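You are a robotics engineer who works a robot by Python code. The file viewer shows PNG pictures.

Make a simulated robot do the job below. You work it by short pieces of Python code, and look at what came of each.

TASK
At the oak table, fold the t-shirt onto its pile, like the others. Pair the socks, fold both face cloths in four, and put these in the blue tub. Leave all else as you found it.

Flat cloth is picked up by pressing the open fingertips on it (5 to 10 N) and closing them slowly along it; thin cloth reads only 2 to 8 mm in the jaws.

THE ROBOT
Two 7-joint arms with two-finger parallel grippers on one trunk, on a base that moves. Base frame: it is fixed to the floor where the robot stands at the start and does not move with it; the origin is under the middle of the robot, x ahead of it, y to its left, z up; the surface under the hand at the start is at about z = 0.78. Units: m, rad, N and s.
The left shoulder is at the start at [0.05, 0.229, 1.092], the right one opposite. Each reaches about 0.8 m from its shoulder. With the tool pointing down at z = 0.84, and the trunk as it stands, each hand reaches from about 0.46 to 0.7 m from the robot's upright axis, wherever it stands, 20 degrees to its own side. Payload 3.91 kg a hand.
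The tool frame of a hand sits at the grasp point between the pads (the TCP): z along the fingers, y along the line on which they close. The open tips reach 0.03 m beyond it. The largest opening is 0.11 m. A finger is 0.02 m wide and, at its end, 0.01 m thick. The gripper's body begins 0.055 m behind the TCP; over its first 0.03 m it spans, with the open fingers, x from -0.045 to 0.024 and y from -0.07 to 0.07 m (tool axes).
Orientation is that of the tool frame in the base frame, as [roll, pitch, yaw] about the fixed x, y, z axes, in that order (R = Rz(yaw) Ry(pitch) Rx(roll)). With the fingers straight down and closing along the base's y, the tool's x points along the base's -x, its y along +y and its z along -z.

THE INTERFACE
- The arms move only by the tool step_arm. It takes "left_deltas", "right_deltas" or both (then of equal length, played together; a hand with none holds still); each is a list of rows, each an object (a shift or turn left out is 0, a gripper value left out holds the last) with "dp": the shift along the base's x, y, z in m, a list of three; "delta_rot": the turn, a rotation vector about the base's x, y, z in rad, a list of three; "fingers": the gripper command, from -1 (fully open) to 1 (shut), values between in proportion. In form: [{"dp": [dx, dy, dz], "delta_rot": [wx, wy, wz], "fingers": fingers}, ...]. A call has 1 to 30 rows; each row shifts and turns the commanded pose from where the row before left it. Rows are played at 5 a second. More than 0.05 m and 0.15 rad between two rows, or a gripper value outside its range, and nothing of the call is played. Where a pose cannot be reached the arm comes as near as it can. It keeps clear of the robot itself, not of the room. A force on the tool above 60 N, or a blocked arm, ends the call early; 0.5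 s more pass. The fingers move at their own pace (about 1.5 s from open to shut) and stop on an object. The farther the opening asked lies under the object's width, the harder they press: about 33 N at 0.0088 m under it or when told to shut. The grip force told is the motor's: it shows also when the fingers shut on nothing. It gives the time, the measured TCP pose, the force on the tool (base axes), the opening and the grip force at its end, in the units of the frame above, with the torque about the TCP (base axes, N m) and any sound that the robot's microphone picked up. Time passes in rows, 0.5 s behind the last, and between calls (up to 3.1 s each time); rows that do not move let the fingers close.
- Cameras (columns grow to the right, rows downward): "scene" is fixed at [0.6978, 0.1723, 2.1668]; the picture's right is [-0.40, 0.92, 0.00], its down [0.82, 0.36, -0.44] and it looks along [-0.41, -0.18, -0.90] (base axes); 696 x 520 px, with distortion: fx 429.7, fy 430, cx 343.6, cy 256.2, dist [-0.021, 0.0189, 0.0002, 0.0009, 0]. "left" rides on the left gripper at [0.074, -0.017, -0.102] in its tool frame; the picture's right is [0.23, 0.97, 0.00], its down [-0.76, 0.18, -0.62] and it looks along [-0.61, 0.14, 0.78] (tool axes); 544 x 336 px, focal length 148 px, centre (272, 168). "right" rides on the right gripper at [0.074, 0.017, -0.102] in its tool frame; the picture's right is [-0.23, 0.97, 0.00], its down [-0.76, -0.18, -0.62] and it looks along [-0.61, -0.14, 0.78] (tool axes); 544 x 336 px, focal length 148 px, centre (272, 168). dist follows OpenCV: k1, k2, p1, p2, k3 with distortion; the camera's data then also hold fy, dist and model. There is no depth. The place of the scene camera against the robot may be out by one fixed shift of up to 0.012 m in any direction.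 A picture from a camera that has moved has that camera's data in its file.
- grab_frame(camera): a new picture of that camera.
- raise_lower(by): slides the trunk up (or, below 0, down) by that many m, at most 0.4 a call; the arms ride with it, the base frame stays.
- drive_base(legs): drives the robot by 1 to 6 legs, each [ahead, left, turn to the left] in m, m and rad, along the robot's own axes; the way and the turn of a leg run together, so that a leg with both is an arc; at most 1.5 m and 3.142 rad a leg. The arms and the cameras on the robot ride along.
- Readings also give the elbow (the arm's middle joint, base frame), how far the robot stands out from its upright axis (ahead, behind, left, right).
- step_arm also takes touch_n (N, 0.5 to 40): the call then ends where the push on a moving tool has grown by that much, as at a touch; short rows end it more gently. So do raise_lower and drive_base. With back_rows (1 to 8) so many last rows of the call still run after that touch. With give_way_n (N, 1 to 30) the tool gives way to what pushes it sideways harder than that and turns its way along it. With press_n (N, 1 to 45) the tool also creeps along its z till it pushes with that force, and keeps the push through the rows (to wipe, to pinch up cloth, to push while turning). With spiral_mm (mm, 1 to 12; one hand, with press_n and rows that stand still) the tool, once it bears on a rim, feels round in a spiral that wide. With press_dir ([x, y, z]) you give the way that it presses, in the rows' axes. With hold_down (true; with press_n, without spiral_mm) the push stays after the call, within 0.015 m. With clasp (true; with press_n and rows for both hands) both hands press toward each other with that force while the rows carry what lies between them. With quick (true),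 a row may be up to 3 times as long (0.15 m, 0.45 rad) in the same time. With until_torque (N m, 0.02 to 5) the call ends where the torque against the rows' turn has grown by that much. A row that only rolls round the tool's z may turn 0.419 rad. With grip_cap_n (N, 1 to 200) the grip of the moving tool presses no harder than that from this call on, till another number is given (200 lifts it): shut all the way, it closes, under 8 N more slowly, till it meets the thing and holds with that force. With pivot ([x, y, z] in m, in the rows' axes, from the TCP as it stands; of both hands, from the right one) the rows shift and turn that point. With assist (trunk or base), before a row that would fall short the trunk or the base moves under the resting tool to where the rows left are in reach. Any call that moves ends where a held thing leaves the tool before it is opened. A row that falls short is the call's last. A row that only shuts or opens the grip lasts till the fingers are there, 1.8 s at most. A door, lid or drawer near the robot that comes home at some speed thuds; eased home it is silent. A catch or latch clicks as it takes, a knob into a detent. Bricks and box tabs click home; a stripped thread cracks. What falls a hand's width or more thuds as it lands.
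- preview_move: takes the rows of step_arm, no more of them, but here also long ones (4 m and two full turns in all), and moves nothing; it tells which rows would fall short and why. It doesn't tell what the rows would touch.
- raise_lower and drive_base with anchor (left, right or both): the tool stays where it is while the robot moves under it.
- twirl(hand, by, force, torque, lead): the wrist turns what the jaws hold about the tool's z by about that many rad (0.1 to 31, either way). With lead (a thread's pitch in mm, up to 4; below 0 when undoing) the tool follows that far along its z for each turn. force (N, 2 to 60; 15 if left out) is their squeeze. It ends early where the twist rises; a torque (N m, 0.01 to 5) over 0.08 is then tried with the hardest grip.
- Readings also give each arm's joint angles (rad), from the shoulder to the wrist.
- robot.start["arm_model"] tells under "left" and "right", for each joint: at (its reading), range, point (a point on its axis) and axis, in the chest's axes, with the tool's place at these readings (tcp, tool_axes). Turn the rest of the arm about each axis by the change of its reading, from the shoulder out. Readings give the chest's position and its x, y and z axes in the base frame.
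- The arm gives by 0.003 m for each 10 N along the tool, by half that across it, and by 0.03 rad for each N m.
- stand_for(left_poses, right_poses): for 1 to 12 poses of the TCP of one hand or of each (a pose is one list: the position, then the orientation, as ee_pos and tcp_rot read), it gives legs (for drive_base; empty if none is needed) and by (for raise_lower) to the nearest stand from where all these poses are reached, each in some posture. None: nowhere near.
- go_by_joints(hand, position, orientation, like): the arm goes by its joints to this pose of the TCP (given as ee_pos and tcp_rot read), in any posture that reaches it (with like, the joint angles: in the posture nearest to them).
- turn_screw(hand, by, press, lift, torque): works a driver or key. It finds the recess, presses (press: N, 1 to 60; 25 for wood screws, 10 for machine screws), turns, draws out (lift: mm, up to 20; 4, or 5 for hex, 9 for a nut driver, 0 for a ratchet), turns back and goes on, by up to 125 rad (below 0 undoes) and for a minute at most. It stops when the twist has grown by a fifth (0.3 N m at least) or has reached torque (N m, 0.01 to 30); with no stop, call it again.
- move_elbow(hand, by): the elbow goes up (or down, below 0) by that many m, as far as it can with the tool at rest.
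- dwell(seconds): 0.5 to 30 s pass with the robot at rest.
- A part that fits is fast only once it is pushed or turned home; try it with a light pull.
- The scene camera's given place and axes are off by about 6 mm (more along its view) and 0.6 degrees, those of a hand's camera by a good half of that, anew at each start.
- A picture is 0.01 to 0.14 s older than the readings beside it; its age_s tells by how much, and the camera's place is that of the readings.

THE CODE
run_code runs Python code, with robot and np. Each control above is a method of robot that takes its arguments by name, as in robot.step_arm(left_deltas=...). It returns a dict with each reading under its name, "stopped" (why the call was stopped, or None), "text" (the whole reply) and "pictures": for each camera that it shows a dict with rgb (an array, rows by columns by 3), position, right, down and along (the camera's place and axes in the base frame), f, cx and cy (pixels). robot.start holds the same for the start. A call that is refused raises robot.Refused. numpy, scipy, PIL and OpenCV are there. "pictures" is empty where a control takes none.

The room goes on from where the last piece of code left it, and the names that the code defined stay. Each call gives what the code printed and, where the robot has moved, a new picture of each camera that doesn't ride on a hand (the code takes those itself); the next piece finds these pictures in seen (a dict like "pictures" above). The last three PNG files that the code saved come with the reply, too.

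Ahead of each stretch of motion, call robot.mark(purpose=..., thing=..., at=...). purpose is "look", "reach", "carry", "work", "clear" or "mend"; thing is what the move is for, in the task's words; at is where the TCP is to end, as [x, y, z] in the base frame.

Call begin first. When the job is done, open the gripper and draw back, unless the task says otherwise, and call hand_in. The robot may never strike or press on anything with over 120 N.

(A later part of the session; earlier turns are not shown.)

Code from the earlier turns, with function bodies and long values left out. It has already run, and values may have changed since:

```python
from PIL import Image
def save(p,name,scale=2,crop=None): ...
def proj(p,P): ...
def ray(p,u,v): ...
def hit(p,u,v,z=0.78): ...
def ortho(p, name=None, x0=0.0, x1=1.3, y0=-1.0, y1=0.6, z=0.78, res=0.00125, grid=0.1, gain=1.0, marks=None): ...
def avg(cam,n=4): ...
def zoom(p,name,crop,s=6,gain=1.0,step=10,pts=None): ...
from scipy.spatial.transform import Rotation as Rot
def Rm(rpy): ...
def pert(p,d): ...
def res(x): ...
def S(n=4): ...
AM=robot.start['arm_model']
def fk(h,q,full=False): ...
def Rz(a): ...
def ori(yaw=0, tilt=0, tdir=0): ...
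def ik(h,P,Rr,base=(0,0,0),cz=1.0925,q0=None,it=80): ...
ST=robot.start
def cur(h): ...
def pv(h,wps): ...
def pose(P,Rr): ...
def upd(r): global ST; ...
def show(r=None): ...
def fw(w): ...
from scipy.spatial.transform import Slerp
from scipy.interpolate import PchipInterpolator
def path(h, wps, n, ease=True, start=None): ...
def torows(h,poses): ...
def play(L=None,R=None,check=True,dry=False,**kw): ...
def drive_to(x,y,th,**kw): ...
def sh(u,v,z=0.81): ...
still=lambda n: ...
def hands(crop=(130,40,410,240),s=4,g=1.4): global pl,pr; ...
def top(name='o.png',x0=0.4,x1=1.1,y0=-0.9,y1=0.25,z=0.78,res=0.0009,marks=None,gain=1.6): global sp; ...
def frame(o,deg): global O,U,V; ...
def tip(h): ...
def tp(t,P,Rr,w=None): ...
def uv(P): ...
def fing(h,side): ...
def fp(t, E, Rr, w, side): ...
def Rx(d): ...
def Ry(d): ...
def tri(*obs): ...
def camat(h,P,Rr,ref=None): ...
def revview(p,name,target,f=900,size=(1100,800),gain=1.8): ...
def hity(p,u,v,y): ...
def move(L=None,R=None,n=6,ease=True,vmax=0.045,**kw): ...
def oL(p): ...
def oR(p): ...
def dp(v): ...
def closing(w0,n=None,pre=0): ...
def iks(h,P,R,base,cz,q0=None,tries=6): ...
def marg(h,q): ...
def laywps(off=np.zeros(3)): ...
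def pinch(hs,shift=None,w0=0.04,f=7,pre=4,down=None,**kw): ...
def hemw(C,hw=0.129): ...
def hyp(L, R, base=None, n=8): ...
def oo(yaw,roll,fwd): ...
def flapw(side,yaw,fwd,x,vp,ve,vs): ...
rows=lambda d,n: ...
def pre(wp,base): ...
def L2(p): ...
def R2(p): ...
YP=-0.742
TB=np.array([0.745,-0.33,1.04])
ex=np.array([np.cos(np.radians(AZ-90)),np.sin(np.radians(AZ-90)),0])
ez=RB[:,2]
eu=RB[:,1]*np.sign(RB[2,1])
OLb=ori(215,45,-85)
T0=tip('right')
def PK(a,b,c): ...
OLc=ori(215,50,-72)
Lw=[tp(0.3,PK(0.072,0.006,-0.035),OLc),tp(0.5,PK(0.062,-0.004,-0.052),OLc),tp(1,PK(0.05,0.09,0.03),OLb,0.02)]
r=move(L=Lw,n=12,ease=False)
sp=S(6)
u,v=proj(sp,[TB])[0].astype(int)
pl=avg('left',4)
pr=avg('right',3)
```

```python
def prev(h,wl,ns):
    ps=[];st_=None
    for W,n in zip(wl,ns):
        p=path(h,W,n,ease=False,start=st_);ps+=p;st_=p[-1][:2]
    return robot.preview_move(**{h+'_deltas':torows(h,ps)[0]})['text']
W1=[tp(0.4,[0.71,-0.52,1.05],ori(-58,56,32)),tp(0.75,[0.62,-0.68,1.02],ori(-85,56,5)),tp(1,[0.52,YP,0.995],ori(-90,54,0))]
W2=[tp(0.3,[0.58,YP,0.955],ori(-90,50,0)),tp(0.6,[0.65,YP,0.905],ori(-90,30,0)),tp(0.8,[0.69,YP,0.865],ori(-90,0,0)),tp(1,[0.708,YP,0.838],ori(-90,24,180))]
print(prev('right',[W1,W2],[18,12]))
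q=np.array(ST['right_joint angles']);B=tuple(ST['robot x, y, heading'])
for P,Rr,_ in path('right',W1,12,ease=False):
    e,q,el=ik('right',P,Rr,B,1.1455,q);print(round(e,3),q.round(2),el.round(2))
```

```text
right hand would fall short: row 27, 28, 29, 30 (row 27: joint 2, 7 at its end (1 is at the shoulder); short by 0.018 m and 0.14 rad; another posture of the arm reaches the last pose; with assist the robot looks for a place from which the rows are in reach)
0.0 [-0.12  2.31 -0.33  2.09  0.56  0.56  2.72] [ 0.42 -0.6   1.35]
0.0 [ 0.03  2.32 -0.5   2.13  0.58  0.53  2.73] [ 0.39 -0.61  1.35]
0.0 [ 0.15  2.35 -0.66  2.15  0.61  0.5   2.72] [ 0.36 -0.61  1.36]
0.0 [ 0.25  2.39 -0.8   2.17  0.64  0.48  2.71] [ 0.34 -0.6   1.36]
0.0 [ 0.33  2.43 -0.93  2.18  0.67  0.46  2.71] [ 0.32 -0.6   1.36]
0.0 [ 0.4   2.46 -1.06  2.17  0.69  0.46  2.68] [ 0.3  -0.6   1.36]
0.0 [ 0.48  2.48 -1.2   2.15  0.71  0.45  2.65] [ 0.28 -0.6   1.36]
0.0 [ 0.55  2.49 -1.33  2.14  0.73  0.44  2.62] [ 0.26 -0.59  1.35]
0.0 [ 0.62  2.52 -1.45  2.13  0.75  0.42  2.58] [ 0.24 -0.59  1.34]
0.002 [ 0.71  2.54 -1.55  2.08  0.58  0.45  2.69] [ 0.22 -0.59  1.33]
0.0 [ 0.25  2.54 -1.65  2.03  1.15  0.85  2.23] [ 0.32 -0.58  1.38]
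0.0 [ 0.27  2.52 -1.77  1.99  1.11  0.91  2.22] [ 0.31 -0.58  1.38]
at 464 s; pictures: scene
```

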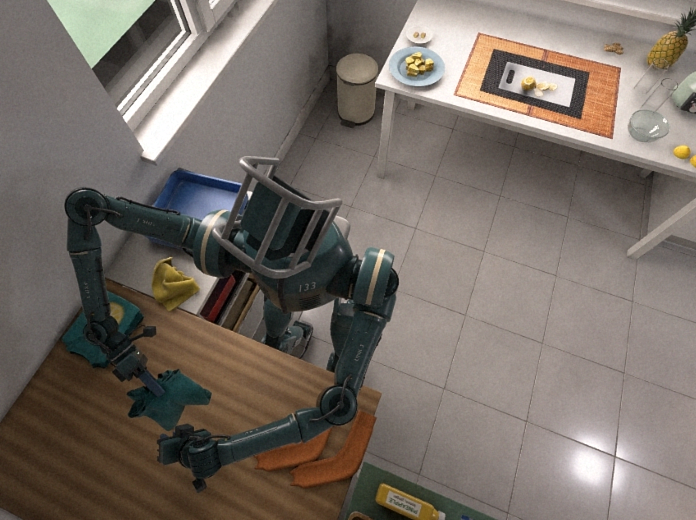

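```python
def wfk(h,q,B=None,cz=None):
    B=B or tuple(ST['robot x, y, heading']);cz=cz or ST['chest position'][2]
    p,r_,pts,_=fk(h,q,True);Q=Rz(B[2]);o=np.array([B[0],B[1],cz]);return Q@p+o,Q@r_,Q@pts[3]+o
q0=np.array(ST['right_joint angles']);print(wfk('right',q0)[0],cur('right')[0])
for T_,Rr in (([0.53,YP,1.0],ori(-90,52,0)),([0.64,-0.69,1.04],ori(-88,54,2))):
    P=np.array(T_)-0.03*Rr[:,2]
    e,q1,el=ik('right',P,Rr,B,1.1455,np.array([1.9,1.9,-1.7,2.1,1.5,-0.8,1.3]));print(T_,round(e,4),q1.round(2),el.round(2))
    for s_ in np.linspace(0,1,9):
        p,r_,el=wfk('right',q0*(1-s_)+q1*s_);print('   ',(p+0.03*r_[:,2]).round(3),'z',r_[:,2].round(2),'y',r_[:,1].round(2),'el',el.round(2))
```

```text
[ 0.73460913 -0.35294124  1.05529194] [ 0.7349 -0.3542  1.0556]
[0.53, -0.742, 1.0] 0.0159 [ 2.89  2.54 -1.45  1.95  1.27 -1.98  0.96] [ 0.31 -0.58  0.91]
    [ 0.744 -0.329  1.039] z [ 0.32  0.79 -0.53] y [0.2  0.49 0.85] el [ 0.45 -0.59  1.34]
    [ 0.813 -0.429  1.156] z [ 0.77  0.5  -0.41] y [-0.01  0.64  0.77] el [ 0.37 -0.6   1.36]
    [ 0.804 -0.559  1.283] z [ 0.99  0.1  -0.14] y [0.02 0.75 0.66] el [ 0.29 -0.61  1.34]
    [ 0.719 -0.695  1.365] z [ 0.94 -0.33  0.07] y [0.2  0.72 0.66] el [ 0.22 -0.62  1.29]
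    [ 0.599 -0.809  1.364] z [ 0.75 -0.66  0.06] y [0.39 0.52 0.76] el [ 0.17 -0.62  1.22]
    [ 0.499 -0.875  1.284] z [ 0.59 -0.79 -0.15] y [0.49 0.21 0.84] el [ 0.15 -0.62  1.13]
    [ 0.46  -0.881  1.165] z [ 0.58 -0.69 -0.43] y [ 0.55 -0.06  0.83] el [ 0.17 -0.61  1.04]
    [ 0.482 -0.832  1.062] z [ 0.68 -0.39 -0.62] y [ 0.62 -0.14  0.77] el [ 0.23 -0.6   0.96]
    [ 0.534 -0.75   1.01 ] z [ 0.78  0.01 -0.63] y [0.63 0.   0.78] el [ 0.31 -0.58  0.91]
[0.64, -0.69, 1.04] 0.0 [ 1.91  2.38 -1.57  2.1   1.66 -0.97  1.35] [ 0.18 -0.63  1.08]
    [ 0.744 -0.329  1.039] z [ 0.32  0.79 -0.53] y [0.2  0.49 0.85] el [ 0.45 -0.59  1.34]
    [ 0.792 -0.404  1.098] z [ 0.64  0.61 -0.47] y [0.12 0.53 0.84] el [ 0.4  -0.6   1.35]
    [ 0.807 -0.494  1.156] z [ 0.86  0.36 -0.37] y [0.11 0.56 0.82] el [ 0.34 -0.61  1.35]
    [ 0.79  -0.587  1.196] z [ 0.96  0.1  -0.28] y [0.18 0.55 0.82] el [ 0.29 -0.62  1.33]
    [ 0.75  -0.669  1.207] z [ 0.96 -0.14 -0.25] y [0.28 0.47 0.83] el [ 0.24 -0.63  1.3 ]
    [ 0.703 -0.727  1.186] z [ 0.91 -0.28 -0.3 ] y [0.39 0.34 0.86] el [ 0.2  -0.63  1.25]
    [ 0.664 -0.75   1.14 ] z [ 0.86 -0.31 -0.41] y [0.48 0.18 0.86] el [ 0.18 -0.63  1.2 ]
    [ 0.643 -0.737  1.085] z [ 0.83 -0.2  -0.53] y [0.55 0.06 0.84] el [ 0.17 -0.63  1.14]
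    [ 0.64 -0.69  1.04] z [ 0.81  0.03 -0.59] y [0.59 0.02 0.81] el [ 0.18 -0.63  1.08]
at 464 s; pictures: none, as the robot has not moved
```

```python
best=None
for T_,Rr in (([0.72,-0.58,1.04],ori(-72,56,18)),([0.70,-0.62,1.03],ori(-78,56,12)),([0.68,-0.63,1.02],ori(-82,50,8))):
    P=np.array(T_)-0.03*Rr[:,2]
    for g in ([1.5,2.0,-1.3,2.1,1.5,-0.6,1.5],[1.2,2.1,-1.1,2.1,1.6,-0.4,1.5]):
        e,q1,el=ik('right',P,Rr,B,1.1455,np.array(g))
        tr_=[wfk('right',q0*(1-s_)+q1*s_) for s_ in np.linspace(0,1,11)]
        tps=np.array([p+0.03*r_[:,2] for p,r_,_ in tr_])
        print(T_,round(e,4),q1.round(2),el.round(2),'min y',tps[:,1].min().round(3),'max z',tps[:,2].max().round(3),'min up',min(r_[2,1] for _,r_,_ in tr_).round(2))
```

```text
[0.72, -0.58, 1.04] 0.0002 [ 1.49  2.11 -1.46  2.15  1.81 -0.62  1.34] [ 0.25 -0.67  1.16] min y -0.625 max z 1.135 min up 0.83
[0.72, -0.58, 1.04] 0.0001 [ 1.24  2.13 -1.33  2.15  1.95 -0.49  1.26] [ 0.25 -0.67  1.2 ] min y -0.611 max z 1.124 min up 0.83
[0.7, -0.62, 1.03] 0.0003 [ 1.5   2.2  -1.51  2.13  1.81 -0.58  1.33] [ 0.22 -0.66  1.16] min y -0.659 max z 1.14 min up 0.83
[0.7, -0.62, 1.03] 0.0001 [ 1.28  2.21 -1.41  2.13  1.95 -0.46  1.25] [ 0.22 -0.66  1.2 ] min y -0.646 max z 1.127 min up 0.83
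[0.68, -0.63, 1.02] 0.0002 [ 1.46  2.23 -1.46  2.16  1.72 -0.68  1.47] [ 0.21 -0.66  1.17] min y -0.665 max z 1.136 min up 0.77
[0.68, -0.63, 1.02] 0.0001 [ 1.19  2.26 -1.35  2.16  1.86 -0.51  1.4 ] [ 0.22 -0.65  1.22] min y -0.649 max z 1.119 min up 0.77
at 464 s; pictures: none, as the robot has not moved
```

```python
import linecache
show(ST)
sp=S(4)
Image.fromarray(np.clip(255*(sp['rgb']/255.)**(1/1.4),0,255).astype(np.uint8)).resize((1392,1040),Image.BICUBIC).save('s.png')
hands(crop=(0,0,544,336),s=2)
print(tip('left'),tip('right'))
```

```text
t 462.1 stopped None base [0.2669, -0.1576, 0.14] chest [0.268, -0.1574, 1.1455] out [0.62, 0.3, 0.3, 0.53]
left [0.8236, -0.2427, 1.0386] [2.428, 0.356, 0.469] F [-0.4, 0.1, -0.4] w 0.0201 0.1 q [ 1.51 -0.01 -1.34  0.97 -1.25  1.12  1.35] el [0.5962, 0.095, 1.1308]
right [0.7349, -0.3542, 1.0556] [2.128, 0.002, 2.754] F [-0.1, -0.5, -0.4] w 0.0065 6.5 q [-0.27  2.32 -0.16  2.06  0.56  0.59  2.7 ] el [0.454, -0.5949, 1.34]
[ 0.82542443 -0.26378919  1.01734164] [ 0.74455306 -0.33063862  1.03973558]
at 464 s; pictures: s.png, l.png, r.png
```

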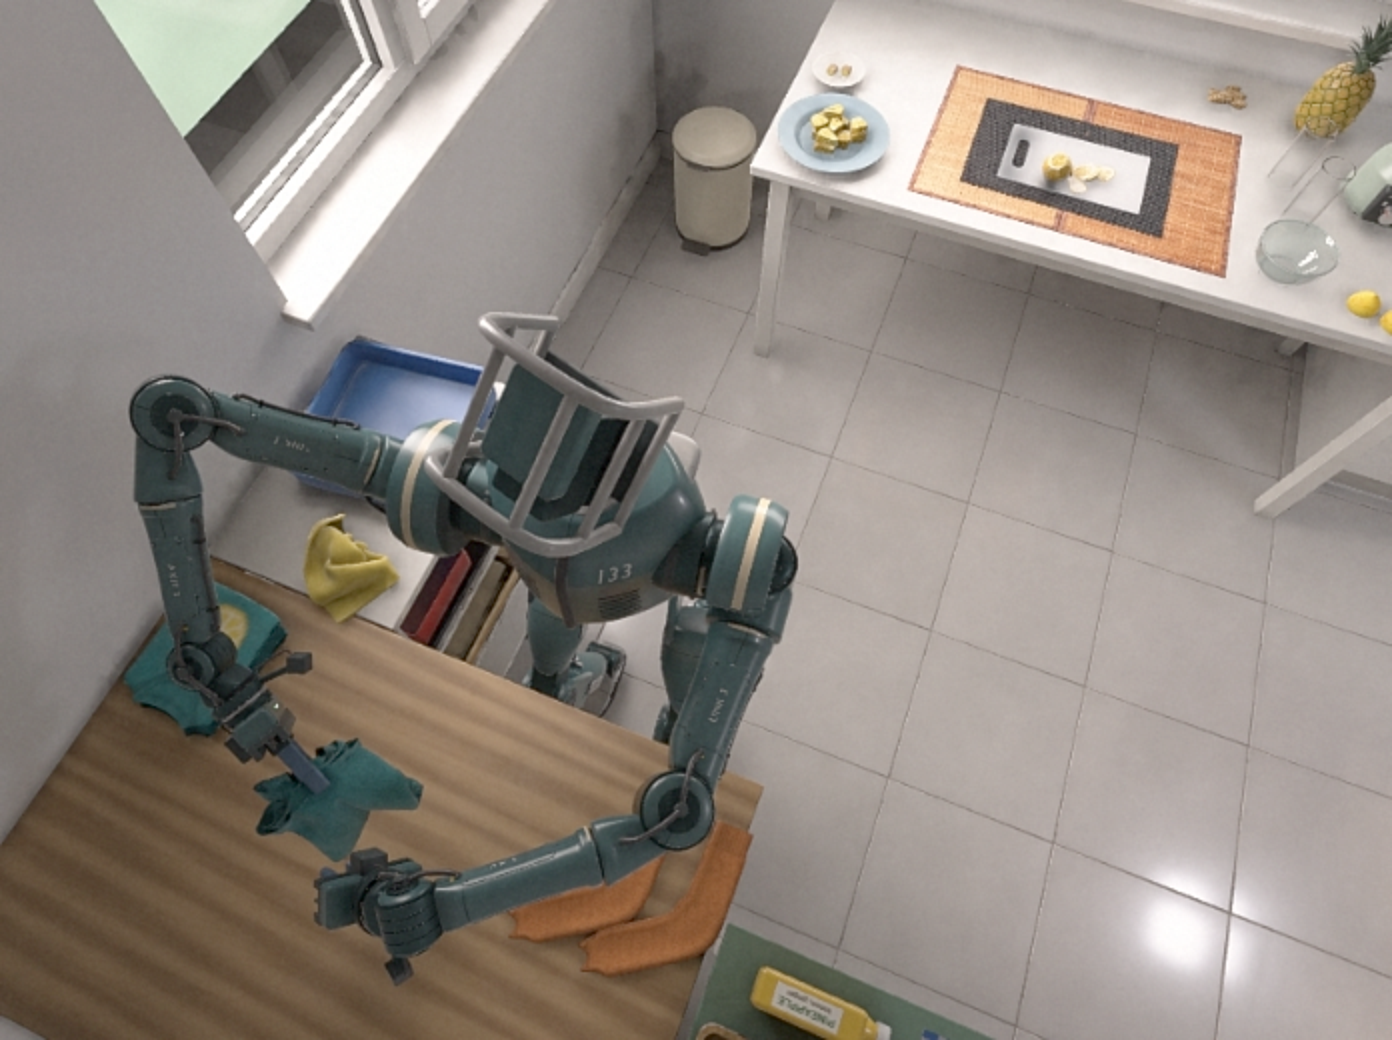

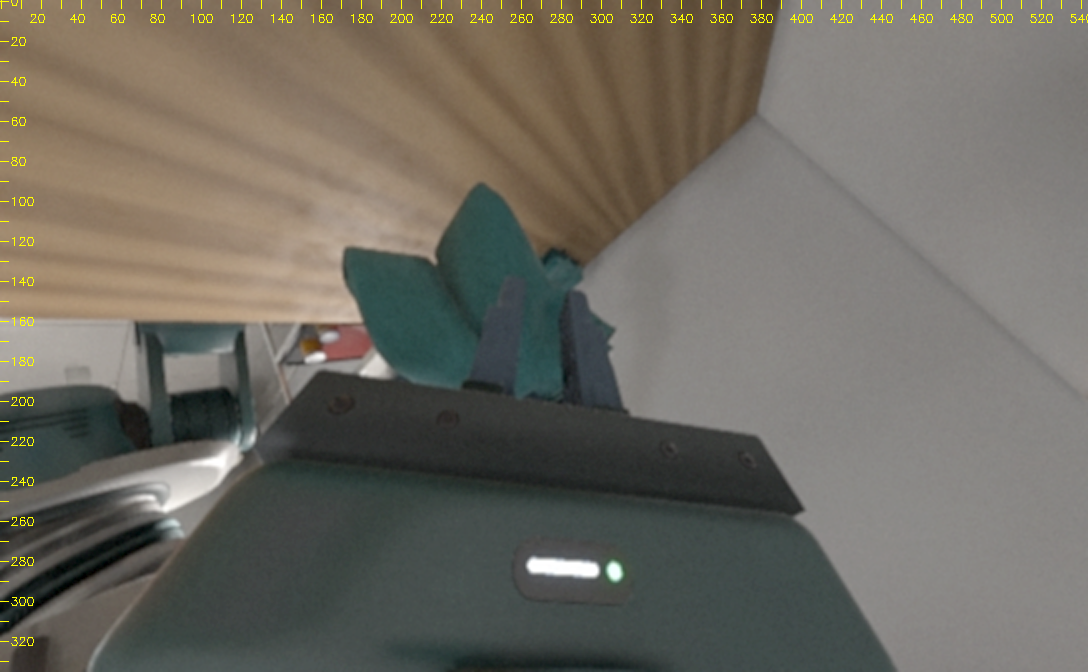

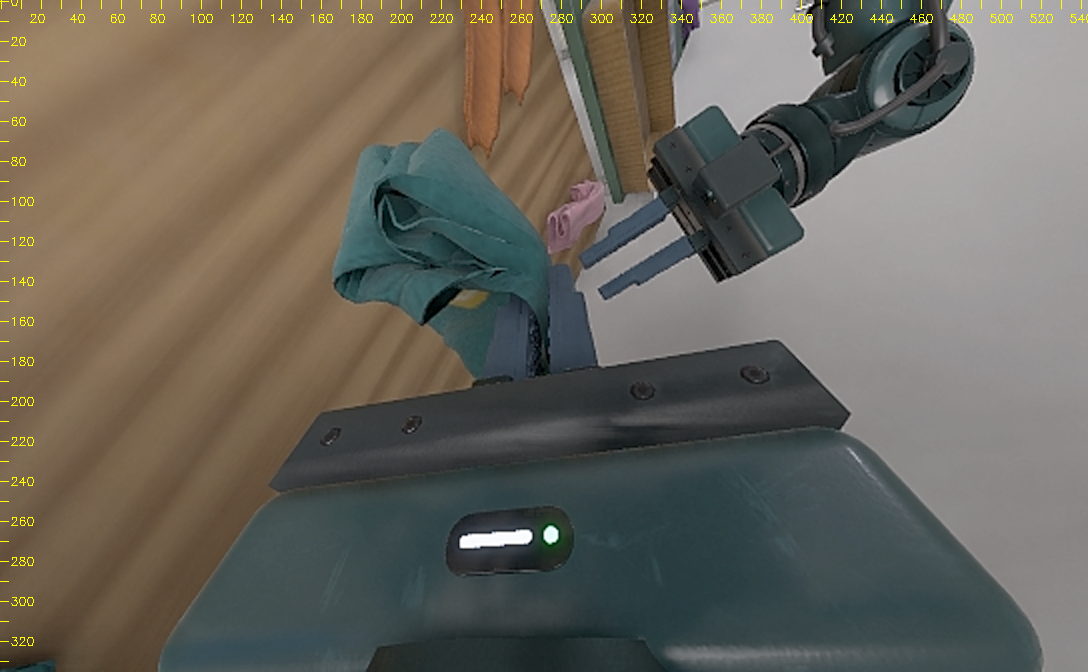

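```python
R1=ori(-82,50,8);P1=np.array([0.68,-0.63,1.02])-0.03*R1[:,2]
q0=np.array(ST['right_joint angles']);q1=np.array([1.46,2.23,-1.46,2.16,1.72,-0.68,1.47])
for s in np.linspace(0,1,11):
    o=wfk('right',q0+(q1-q0)*s)
    print(round(s,1),np.round(o[0]+0.03*o[1][:,2],3),'z',np.round(o[1][:,2],2),'y',np.round(o[1][:,1],2), np.round(o[2],2) if len(o)>2 else '')
```

```text
0.0 [ 0.744 -0.329  1.039] z [ 0.32  0.79 -0.53] y [0.2  0.49 0.85] [ 0.45 -0.59  1.34]
0.1 [ 0.776 -0.378  1.07 ] z [ 0.54  0.68 -0.49] y [0.16 0.49 0.86] [ 0.42 -0.6   1.35]
0.2 [ 0.796 -0.433  1.099] z [ 0.71  0.55 -0.44] y [0.16 0.49 0.86] [ 0.39 -0.61  1.35]
0.3 [ 0.801 -0.491  1.123] z [ 0.83  0.39 -0.4 ] y [0.18 0.49 0.86] [ 0.35 -0.62  1.34]
0.4 [ 0.795 -0.547  1.136] z [ 0.9   0.23 -0.37] y [0.23 0.46 0.86] [ 0.32 -0.63  1.33]
0.5 [ 0.779 -0.596  1.137] z [ 0.93  0.08 -0.36] y [0.3  0.42 0.86] [ 0.29 -0.63  1.31]
0.6 [ 0.757 -0.635  1.127] z [ 0.92 -0.02 -0.39] y [0.38 0.35 0.86] [ 0.26 -0.64  1.29]
0.7 [ 0.734 -0.659  1.106] z [ 0.89 -0.08 -0.45] y [0.45 0.27 0.85] [ 0.24 -0.65  1.26]
0.8 [ 0.713 -0.666  1.078] z [ 0.85 -0.07 -0.52] y [0.52 0.19 0.83] [ 0.23 -0.65  1.23]
0.9 [ 0.695 -0.656  1.048] z [ 0.81 -0.01 -0.59] y [0.59 0.12 0.8 ] [ 0.22 -0.65  1.2 ]
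1.0 [ 0.681 -0.631  1.022] z [ 0.76  0.11 -0.64] y [0.64 0.08 0.77] [ 0.21 -0.66  1.17]
at 464 s; pictures: none, as the robot has not moved
```

```python
robot.mark(purpose='carry',thing='t-shirt',at=[0.66,-0.63,1.04])
pp=pose(P1,R1)
r=upd(robot.go_by_joints(hand='right',position=pp[:3],orientation=pp[3:],like=[1.46,2.23,-1.46,2.16,1.72,-0.68,1.47]))
show(r);print(tip('right'))
sp=S(4);zoom(sp,'s.png',(30,230,270,450),5,1.5)
hands(crop=(100,0,444,240),s=3)
```

```text
Traceback (most recent call last):
  File "code147", line 3, in <module>
    r=upd(robot.go_by_joints(hand='right',position=pp[:3],orientation=pp[3:],like=[1.46,2.23,-1.46,2.16,1.72,-0.68,1.47]))
          ~~~~~~~~~~~~~~~~~~^^^^^^^^^^^^^^^^^^^^^^^^^^^^^^^^^^^^^^^^^^^^^^^^^^^^^^^^^^^^^^^^^^^^^^^^^^^^^^^^^^^^^^^^^^^^^
Refused: it found no way there; nothing moved
at 464 s; pictures: scene
```

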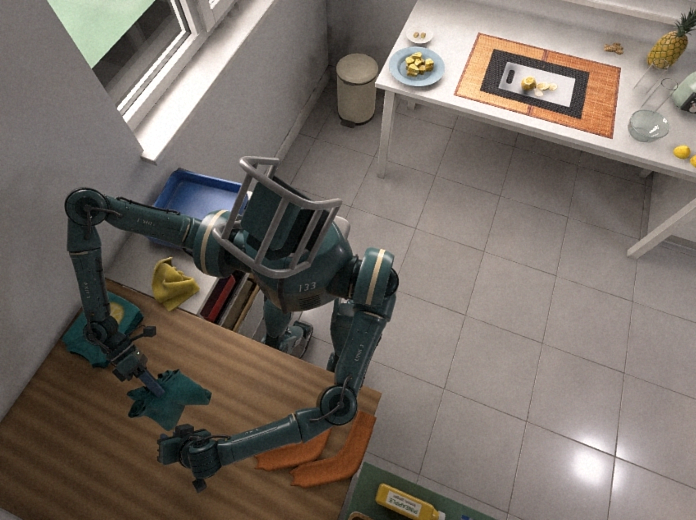

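```python
print(np.round(AM['right']['range'],2))
ps=[]
for s in np.linspace(0,1,21)[1:]:
    o=wfk('right',q0+(q1-q0)*s);ps.append((o[0],o[1],None))
print(robot.preview_move(right_deltas=torows('right',ps)[0])['text'])
print(prev('right',[[tp(1,(0.68,-0.63,1.02),R1)]],[14]))
YP=-0.742
W=[tp(0.5,(0.68,-0.63,1.02),R1),tp(1,(0.53,YP,0.99),ori(-90,45,0))]
print(prev('right',[W],[20]))
```

```text
[[-1.15  2.97]
 [-0.4   2.57]
 [-2.57  2.57]
 [ 0.03  2.51]
 [-2.86  2.86]
 [-2.01  2.01]
 [-3.    3.  ]]
every row is in reach
every row is in reach
every row is in reach
at 464 s; pictures: scene
```

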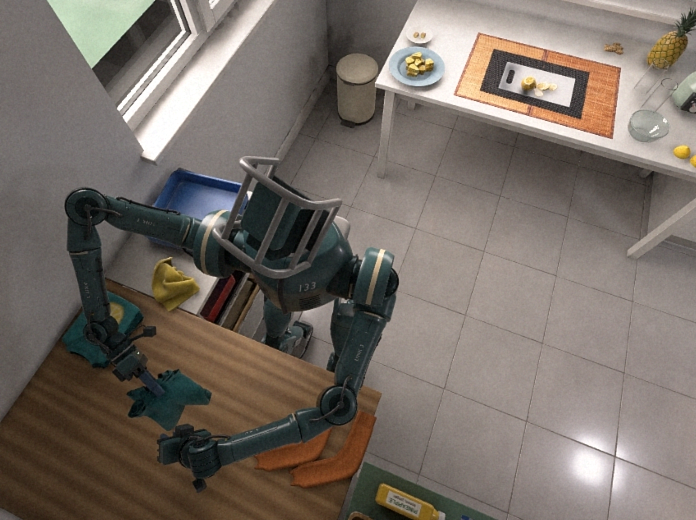

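```python
LAY=[tp(0.25,(0.58,YP,0.955),ori(-90,50,0)),tp(0.5,(0.65,YP,0.905),ori(-90,30,0)),tp(0.75,(0.69,YP,0.865),ori(-90,0,0)),tp(1,(0.708,YP,0.838),ori(-90,22,180))]
print('direct',prev('right',[W,LAY],[14,14]))
ps=[]
for s in np.linspace(0,1,13)[1:]:
    o=wfk('right',q0+(q1-q0)*s);ps.append((o[0],o[1],None))
ps2=path('right',[tp(1,(0.53,YP,0.99),ori(-90,45,0))],5,False,start=ps[-1][:2])
ps3=path('right',LAY,12,False,start=ps2[-1][:2])
print('joint-like',robot.preview_move(right_deltas=torows('right',ps+ps2+ps3)[0])['text'])
```

```text
direct right hand would fall short: row 23, 24, 25, 26, 27, 28 (row 23: joint 2, 7 at its end (1 is at the shoulder); short by 0.005 m and 0.035 rad; another posture of the arm reaches the last pose; with assist the robot looks for a place from which the rows are in reach)
joint-like right hand would fall short: row 17, 25, 26, 27, 28, 29 (row 17: joint 2, 7 at its end (1 is at the shoulder); short by 0.038 m and 0.035 rad; another posture of the arm reaches the last pose; with assist the robot looks for a place from which the rows are in reach)
at 464 s; pictures: scene
```

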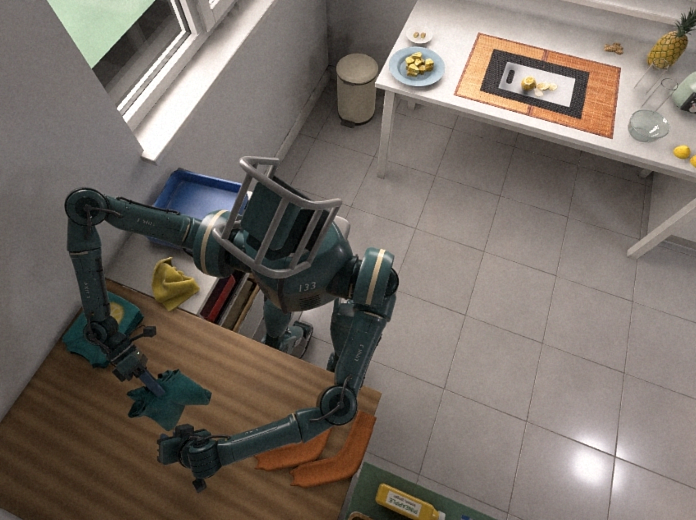

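```python
print(np.round(cur('left')[1],2))
for yaw in (180,200,218):
    print(yaw,prev('left',[[tp(0.4,(0.83,-0.15,1.03),Slerp([0,1],Rot.from_matrix([cur('left')[1],ori(yaw)]))(0.3).as_matrix()),tp(1,(0.765,0.06,0.94),ori(yaw),0.04)]],[10]))
```

```text
[[ 0.84  0.55  0.06]
 [ 0.42 -0.57 -0.7 ]
 [-0.35  0.61 -0.71]]
180 every row is in reach
200 every row is in reach
218 every row is in reach
at 464 s; pictures: scene
```

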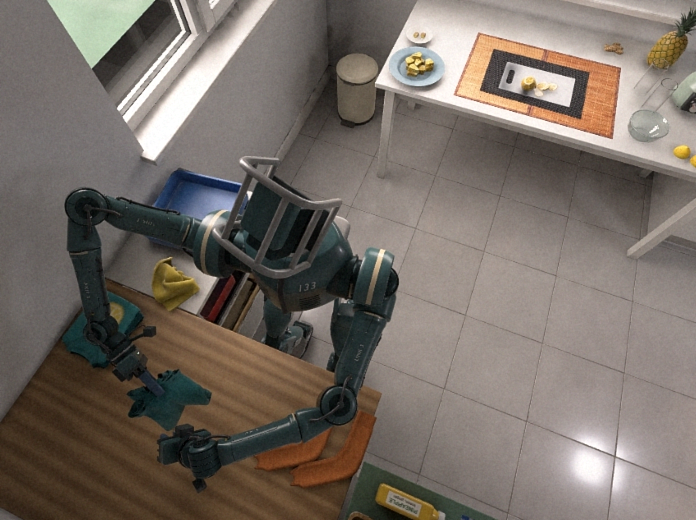

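```python
robot.mark(purpose='clear',thing='t-shirt',at=[0.765,0.06,0.97])
r=move(L=[tp(0.4,(0.82,-0.15,1.025),Slerp([0,1],Rot.from_matrix([cur('left')[1],ori(218)]))(0.35).as_matrix()),tp(1,(0.765,0.07,0.94),ori(218),0.04)],n=10)
robot.mark(purpose='carry',thing='t-shirt',at=[0.66,-0.63,1.04])
try:
    r=upd(robot.go_by_joints(hand='right',position=pp[:3],orientation=pp[3:],like=[1.46,2.23,-1.46,2.16,1.72,-0.68,1.47]))
except robot.Refused as e: print('refused',e)
show(ST);print(tip('right'))
sp=S(4);zoom(sp,'s.png',(30,230,270,450),5,1.5)
hands(crop=(100,0,444,240),s=3)
```

```text
refused it found no way there; nothing moved
t 466.7 stopped None base [0.2669, -0.1576, 0.14] chest [0.2681, -0.1574, 1.1455] out [0.6, 0.3, 0.44, 0.53]
left [0.7651, 0.0702, 0.9697] [3.141, 0.002, 0.668] F [-0.5, 0.5, 0.0] w 0.0403 0.0 q [ 1.65  0.57 -1.65  1.47 -1.5   1.54  1.43] el [0.5338, 0.2631, 1.166]
right [0.7349, -0.3541, 1.0556] [2.129, 0.002, 2.754] F [-0.5, -0.6, -0.5] w 0.0065 7.0 q [-0.27  2.32 -0.16  2.06  0.56  0.59  2.7 ] el [0.454, -0.5949, 1.34]
[ 0.7445471  -0.33055333  1.03971013]
at 468 s; pictures: scene, s.png, l.png, r.png
```

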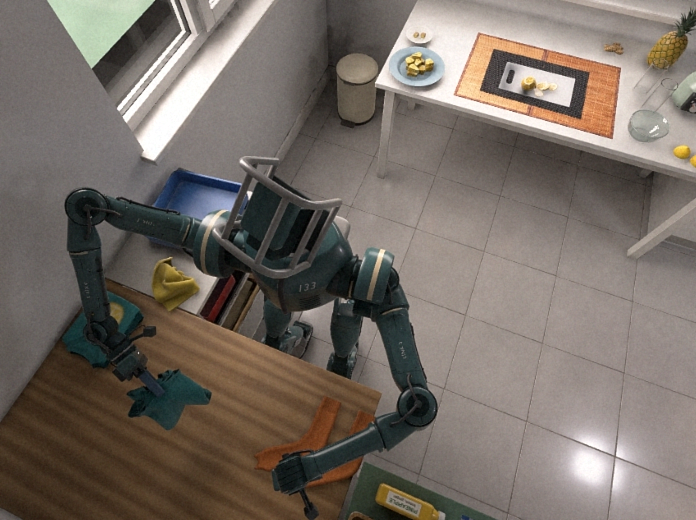

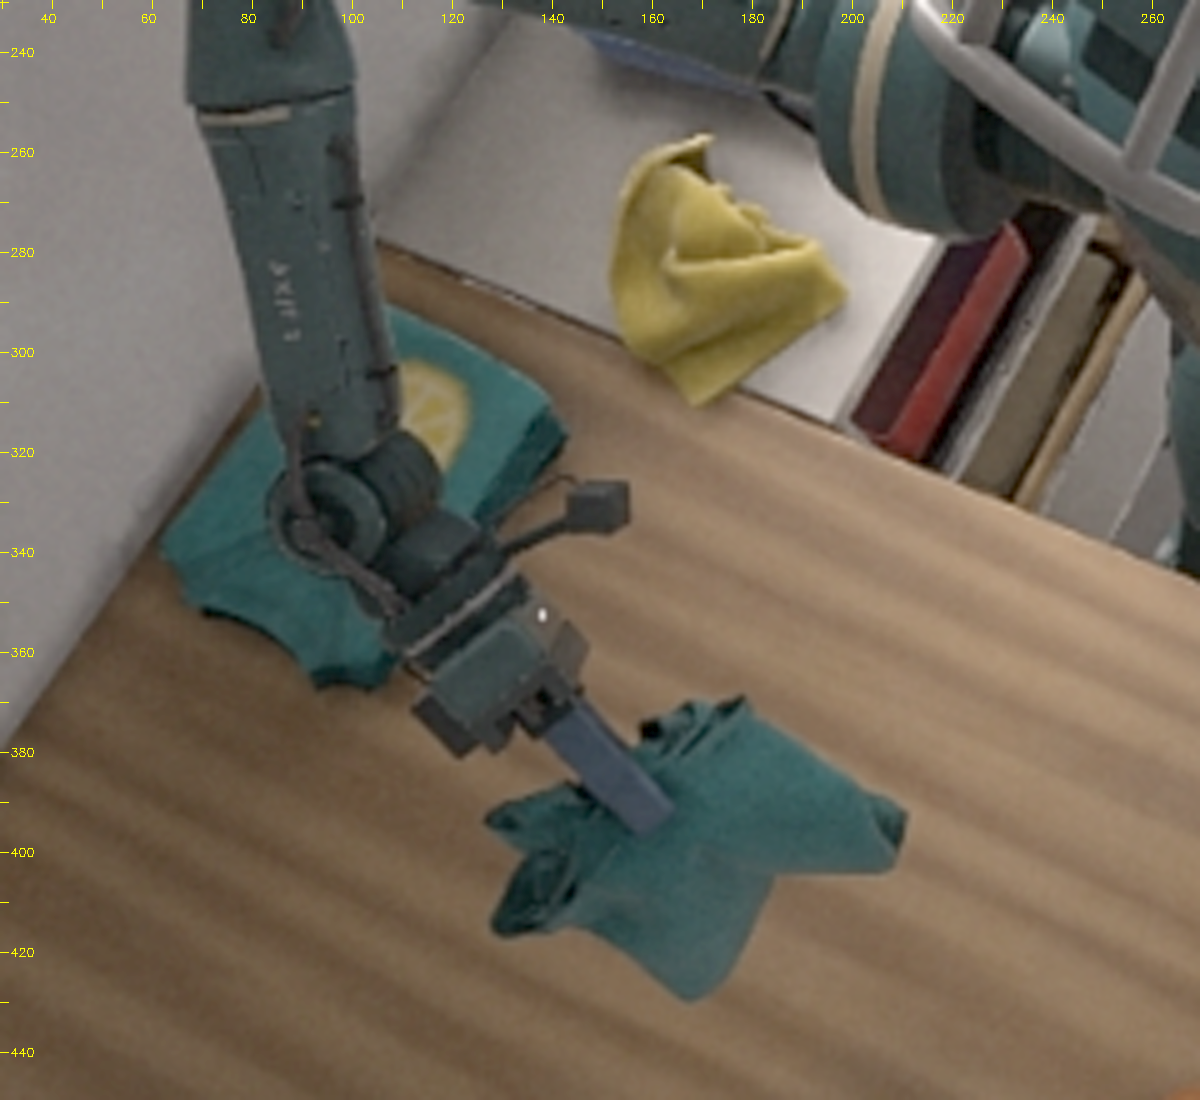

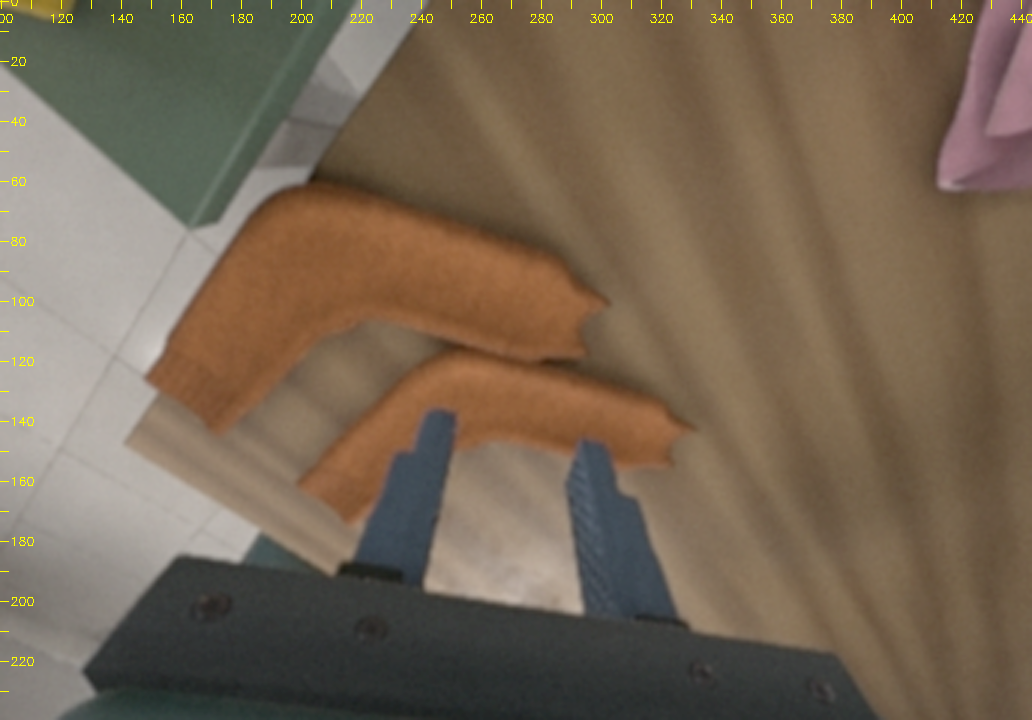

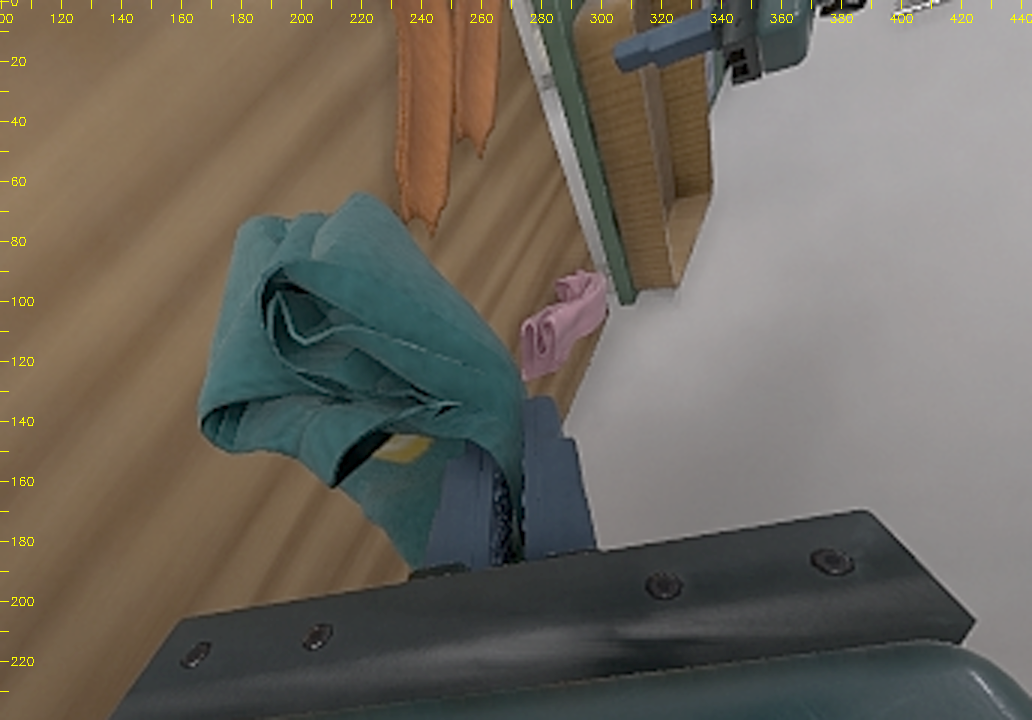

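```python
robot.mark(purpose='carry',thing='t-shirt',at=[0.69,-0.65,1.09])
for s in (0.9,0.8,0.7):
    q=q0+(q1-q0)*s;o=wfk('right',q);pp_=pose(o[0],o[1])
    try:
        r=upd(robot.go_by_joints(hand='right',position=pp_[:3],orientation=pp_[3:],like=[float(v) for v in q]));print('went',s);break
    except robot.Refused as e: print(s,'refused',e)
show(ST);print(tip('right'))
```

```text
0.9 refused it found no way there; nothing moved
0.8 refused it found no way there; nothing moved
0.7 refused it found no way there; nothing moved
t 466.7 stopped None base [0.2669, -0.1576, 0.14] chest [0.2681, -0.1574, 1.1455] out [0.6, 0.3, 0.44, 0.53]
left [0.7651, 0.0702, 0.9697] [3.141, 0.002, 0.668] F [-0.5, 0.5, 0.0] w 0.0403 0.0 q [ 1.65  0.57 -1.65  1.47 -1.5   1.54  1.43] el [0.5338, 0.2631, 1.166]
right [0.7349, -0.3541, 1.0556] [2.129, 0.002, 2.754] F [-0.5, -0.6, -0.5] w 0.0065 7.0 q [-0.27  2.32 -0.16  2.06  0.56  0.59  2.7 ] el [0.454, -0.5949, 1.34]
[ 0.7445471  -0.33055333  1.03971013]
at 468 s; pictures: scene
```

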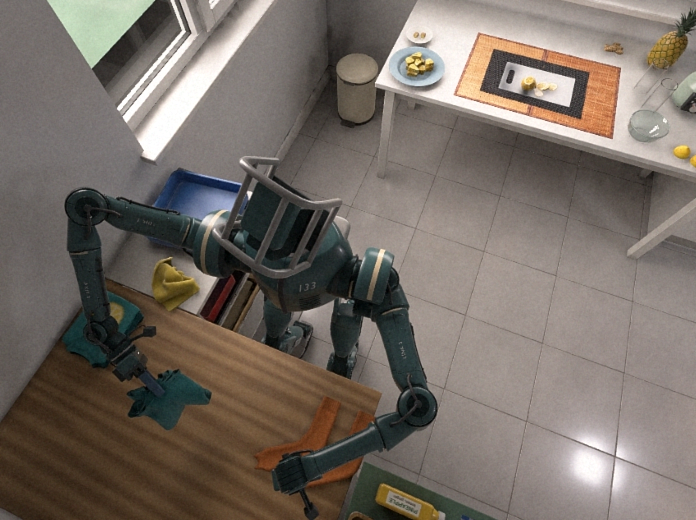

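```python
import time
def jpath(qs,n):
    qs=np.array(qs);d=np.r_[0,np.cumsum(np.linalg.norm(np.diff(qs,axis=0),axis=1))];d/=d[-1]
    Q=PchipInterpolator(d,qs)(np.arange(1,n+1)/n)
    return [(lambda o:(o[0],o[1],None))(wfk('right',q)) for q in Q]
TAIL=[tp(0,(0.58,YP,0.955),ori(-90,50,0)),tp(0,(0.65,YP,0.905),ori(-90,30,0)),tp(0,(0.69,YP,0.865),ori(-90,0,0)),tp(0,(0.708,YP,0.838),ori(-90,22,180))]
TAIL=[(P,Rr,None) for _,P,Rr,_ in TAIL]
def test(ps): return robot.preview_move(right_deltas=torows('right',ps+TAIL)[0])['text']
for q6 in (0,-0.3,-0.6):
    qa=q0.copy();qa[5]=q6;o=wfk('right',qa);print(q6,np.round(o[0]+0.03*o[1][:,2],3),np.round(o[1][:,2],2),np.round(o[1][:,1],2))
t0=time.time()
for q6 in (-0.2,-0.4,-0.6):
    qa=q0.copy();qa[5]=q6
    print(q6,test(jpath([q0,qa,q1],20))[:150])
print(time.time()-t0)
```

```text
0 [ 0.824 -0.426  1.015] [ 0.68  0.35 -0.64] [0.33 0.64 0.7 ]
-0.3 [ 0.847 -0.487  1.021] [ 0.79  0.07 -0.61] [0.42 0.67 0.62]
-0.6 [ 0.854 -0.55   1.039] [ 0.82 -0.22 -0.53] [0.53 0.66 0.54]
-0.2 every row is in reach
-0.4 every row is in reach
-0.6 every row is in reach
0.3264122009277344
at 468 s; pictures: scene
```

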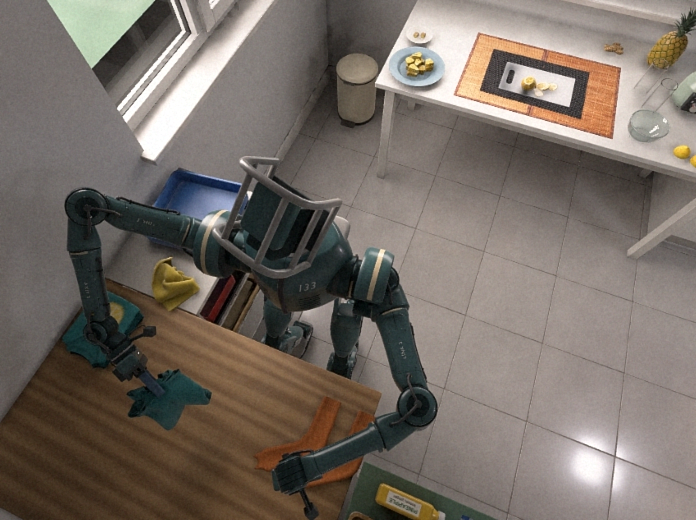

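```python
def wpq(t,q): o=wfk('right',q);return (t,o[0],o[1],None)
qa=q0.copy();qa[5]=0.0
qb=q0.copy();qb[5]=-0.35
for tq in (0.5,):
    W=[wpq(0.27,qa),wpq(0.43,qb),tp(0.72,(0.70,-0.64,1.03),ori(-80,50,5)),tp(1,(0.555,YP,1.01),ori(-90,48,0))]
    ps=path('right',W,18,True)
    for P,Rr,_ in ps: print(np.round(P+0.03*Rr[:,2],3),np.round(Rr[:,2],2),np.round(Rr[:,1],2))
    rws=torows('right',ps)[0];print(max(np.linalg.norm(r['dp']) for r in rws),max(np.linalg.norm(r['delta_rot']) for r in rws))
    print(test(ps))
```

```text
[ 0.754 -0.338  1.036] [ 0.36  0.75 -0.55] [0.21 0.51 0.84]
[ 0.766 -0.348  1.03 ] [ 0.41  0.71 -0.57] [0.22 0.53 0.82]
[ 0.78  -0.363  1.025] [ 0.48  0.64 -0.6 ] [0.24 0.56 0.79]
[ 0.796 -0.381  1.02 ] [ 0.55  0.56 -0.62] [0.26 0.59 0.77]
[ 0.812 -0.403  1.016] [ 0.62  0.46 -0.64] [0.29 0.62 0.73]
[ 0.826 -0.429  1.015] [ 0.69  0.33 -0.64] [0.33 0.64 0.69]
[ 0.84  -0.46   1.018] [ 0.75  0.19 -0.63] [0.38 0.66 0.65]
[ 0.849 -0.495  1.023] [ 0.79  0.03 -0.61] [0.44 0.67 0.61]
[ 0.834 -0.53   1.025] [ 0.79  0.03 -0.62] [0.5  0.55 0.67]
[ 0.792 -0.57   1.028] [ 0.78  0.04 -0.63] [0.56 0.42 0.72]
[ 0.743 -0.608  1.029] [ 0.77  0.05 -0.64] [0.6  0.28 0.75]
[ 0.7  -0.64  1.03] [ 0.76  0.07 -0.64] [0.63 0.14 0.76]
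[ 0.666 -0.667  1.028] [ 0.76  0.05 -0.65] [0.64 0.11 0.76]
[ 0.635 -0.69   1.025] [ 0.76  0.04 -0.65] [0.65 0.08 0.76]
[ 0.608 -0.709  1.021] [ 0.75  0.02 -0.66] [0.66 0.05 0.75]
[ 0.585 -0.724  1.017] [ 0.75  0.01 -0.66] [0.66 0.03 0.75]
[ 0.568 -0.735  1.013] [ 0.75  0.01 -0.67] [0.67 0.01 0.75]
[ 0.555 -0.742  1.01 ] [ 0.74  0.   -0.67] [0.67 0.   0.74]
0.06293953343762838 0.1622366665577316
right hand would fall short: row 18, 21, 22 (row 18: joint 2, 7 at its end (1 is at the shoulder); short by 0.015 m and 0.017 rad; another posture of the arm reaches the last pose; with assist the robot looks for a place from which the rows are in reach)
at 468 s; pictures: scene
```

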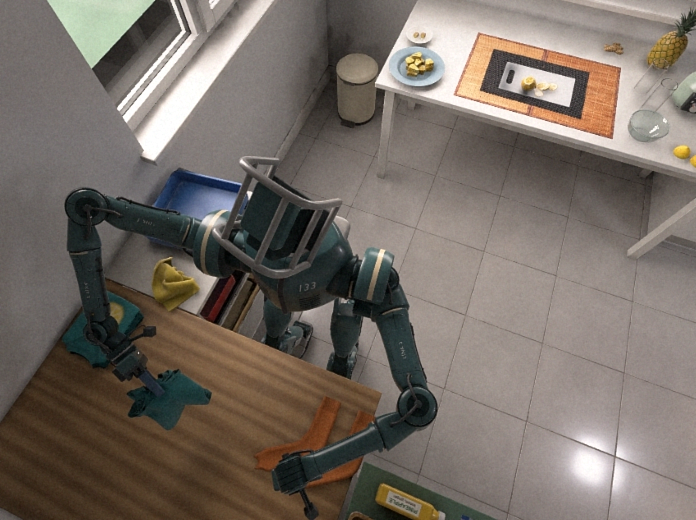

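```python
rng=np.random.default_rng(0)
def noisy(ps):
    d=rng.normal(0,0.004,3);w=Rot.from_rotvec(rng.normal(0,0.015,3)).as_matrix()
    return [(P+d*min(1,(i+1)/3),w@Rr,None) for i,(P,Rr,_) in enumerate(ps)]
for q6 in (-0.2,-0.4,-0.6,-0.75):
  for n in (16,22):
    qa=q0.copy();qa[5]=q6
    ps=jpath([q0,qa,q1],n);rws=torows('right',ps)[0]
    ok=[('every row' in test(noisy(ps))) for _ in range(8)]
    print(q6,n,'every row' in test(ps),sum(ok),round(max(np.linalg.norm(r['dp']) for r in rws),3),round(max(np.linalg.norm(r['delta_rot']) for r in rws),3))
qa=q0.copy();qa[5]=-0.6
for P,Rr,_ in jpath([q0,qa,q1],22): print(np.round(P+0.03*Rr[:,2],3),np.round(Rr[:,2],2),np.round(Rr[:,1],2))
```

```text
-0.2 16 True 8 0.051 0.273
-0.2 22 True 8 0.038 0.199
-0.4 16 True 8 0.056 0.299
-0.4 22 True 8 0.042 0.219
-0.6 16 True 8 0.061 0.328
-0.6 22 True 8 0.046 0.242
-0.75 16 True 8 0.066 0.35
-0.75 22 True 8 0.049 0.257
[ 0.781 -0.363  1.024] [ 0.49  0.63 -0.6 ] [0.24 0.56 0.79]
[ 0.813 -0.405  1.016] [ 0.63  0.44 -0.64] [0.3  0.62 0.73]
[ 0.835 -0.45   1.016] [ 0.73  0.24 -0.64] [0.36 0.65 0.66]
[ 0.848 -0.492  1.022] [ 0.79  0.05 -0.61] [0.43 0.67 0.61]
[ 0.853 -0.525  1.03 ] [ 0.81 -0.1  -0.57] [0.48 0.66 0.57]
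[ 0.854 -0.545  1.037] [ 0.82 -0.19 -0.54] [0.52 0.66 0.55]
[ 0.854 -0.551  1.039] [ 0.82 -0.22 -0.53] [0.53 0.65 0.54]
[ 0.852 -0.558  1.043] [ 0.82 -0.24 -0.53] [0.54 0.65 0.54]
[ 0.848 -0.568  1.048] [ 0.81 -0.26 -0.52] [0.55 0.64 0.53]
[ 0.841 -0.583  1.056] [ 0.8  -0.3  -0.52] [0.57 0.63 0.53]
[ 0.832 -0.601  1.065] [ 0.79 -0.33 -0.52] [0.6  0.61 0.52]
[ 0.82  -0.62   1.074] [ 0.77 -0.37 -0.52] [0.63 0.58 0.52]
[ 0.804 -0.641  1.081] [ 0.75 -0.4  -0.53] [0.66 0.54 0.52]
[ 0.785 -0.662  1.087] [ 0.73 -0.42 -0.54] [0.69 0.5  0.53]
[ 0.764 -0.68   1.089] [ 0.7  -0.44 -0.56] [0.71 0.44 0.54]
[ 0.742 -0.695  1.086] [ 0.68 -0.43 -0.59] [0.73 0.39 0.56]
[ 0.721 -0.704  1.079] [ 0.66 -0.41 -0.63] [0.75 0.33 0.58]
[ 0.702 -0.706  1.068] [ 0.66 -0.35 -0.66] [0.75 0.27 0.6 ]
[ 0.687 -0.701  1.054] [ 0.67 -0.27 -0.69] [0.74 0.21 0.63]
[ 0.679 -0.686  1.04 ] [ 0.69 -0.17 -0.7 ] [0.72 0.16 0.67]
[ 0.677 -0.662  1.028] [ 0.72 -0.04 -0.69] [0.69 0.12 0.72]
[ 0.681 -0.631  1.022] [ 0.76  0.11 -0.64] [0.64 0.08 0.77]
at 468 s; pictures: scene
```

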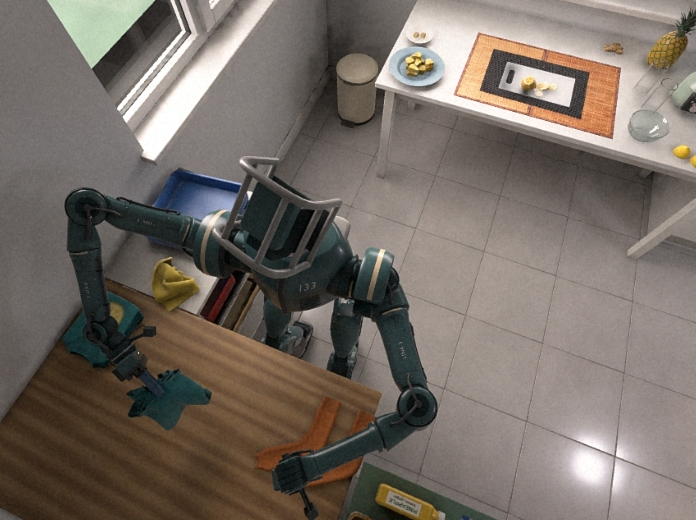

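```python
def resample(dense,start,vp=0.042,vr=0.135,ramp=True):
    Ps=np.array([start[0]]+[d[0] for d in dense]);Rs=Rot.from_matrix([start[1]]+[d[1] for d in dense])
    c=np.maximum(np.linalg.norm(np.diff(Ps,axis=0),axis=1)/vp,(Rs[1:]*Rs[:-1].inv()).magnitude()/vr)+1e-9
    s=np.r_[0,np.cumsum(c)];T=s[-1]
    n=int(np.ceil(T+1.4))if ramp else int(np.ceil(T))
    v=np.ones(n)
    if ramp: v[0]=0.5;v[-1]=0.35;v[-2]=0.75
    u=np.clip(np.cumsum(v)/v.sum()*T,0,T)
    return [(np.array([np.interp(x,s,Ps[:,k]) for k in range(3)]),Slerp(s,Rs)(x).as_matrix(),None) for x in u]
cands={}
for q6 in (-0.2,-0.35,-0.5):
  for lean in (-10,-25):
    qa=q0.copy();qa[5]=0;qb=q0.copy();qb[5]=q6
    W=[wpq(0.3,qa),wpq(0.3-q6*0.4,qb),tp(0.75,(0.72,-0.68,1.05),Rz(np.radians(lean))@ori(-72,48,0)),tp(1,(0.565,YP,1.01),ori(-90,48,0))]
    ps=resample(path('right',W,120,False),cur('right'))
    ok=[('every row' in test(noisy(ps))) for _ in range(8)] if len(ps)<=26 else []
    cands[q6,lean]=ps
    print(q6,lean,len(ps),test(ps)[:110] if len(ps)<=26 else '',sum(ok))
```

```text
-0.2 -10 18 right hand would fall short: row 21, 22 (row 21: joint 2, 7 at its end (1 is at the shoulder); short by 0.033  0
-0.2 -25 18 every row is in reach 7
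-0.35 -10 18 right hand would fall short: row 21, 22 (row 21: joint 2, 7 at its end (1 is at the shoulder); short by 0.033  0
-0.35 -25 19 every row is in reach 8
-0.5 -10 19 right hand would fall short: row 22, 23 (row 22: joint 2, 7 at its end (1 is at the shoulder); short by 0.033  0
-0.5 -25 20 every row is in reach 8
at 468 s; pictures: scene
```

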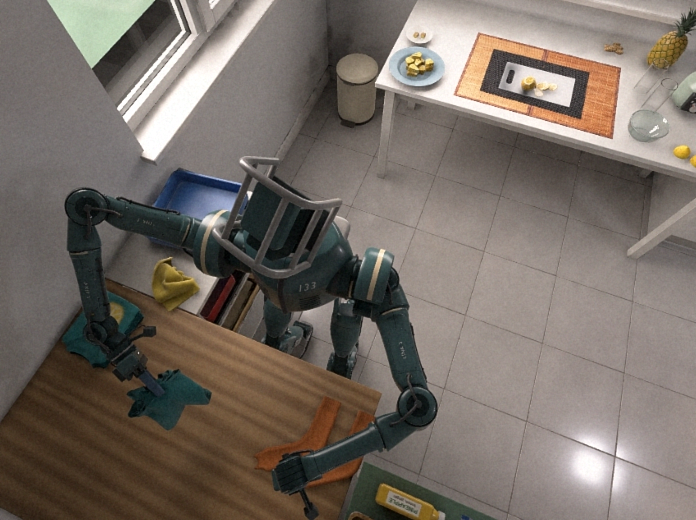

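```python
ps=cands[-0.5,-25]
robot.mark(purpose='carry',thing='t-shirt',at=[0.543,YP,1.03])
r=play(R=ps)
show(ST);print(tip('right'))
sp=S(4);zoom(sp,'s.png',(30,200,230,400),5,1.5)
pr=avg('right',3);zoom(pr,'r.png',(60,0,484,240),3,1.5)
```

```text
t 472.0 stopped None base [0.2669, -0.1575, 0.14] chest [0.268, -0.1573, 1.146] out [0.6, 0.3, 0.44, 0.66]
left [0.7644, 0.0696, 0.9701] [3.14, 0.002, 0.668] F [-0.5, 0.6, 0.1] w 0.0403 0.1 q [ 1.65  0.57 -1.65  1.47 -1.5   1.54  1.43] el [0.534, 0.2621, 1.1671]
right [0.5426, -0.7419, 1.0297] [2.302, -0.002, 1.578] F [0.3, -0.3, -0.2] w 0.0065 6.7 q [ 1.4   2.53 -1.54  1.97  2.16 -0.73  0.9 ] el [0.1379, -0.6021, 1.188]
[ 0.56493027 -0.74169907  1.00966706]
at 474 s; pictures: scene, s.png, r.png
```

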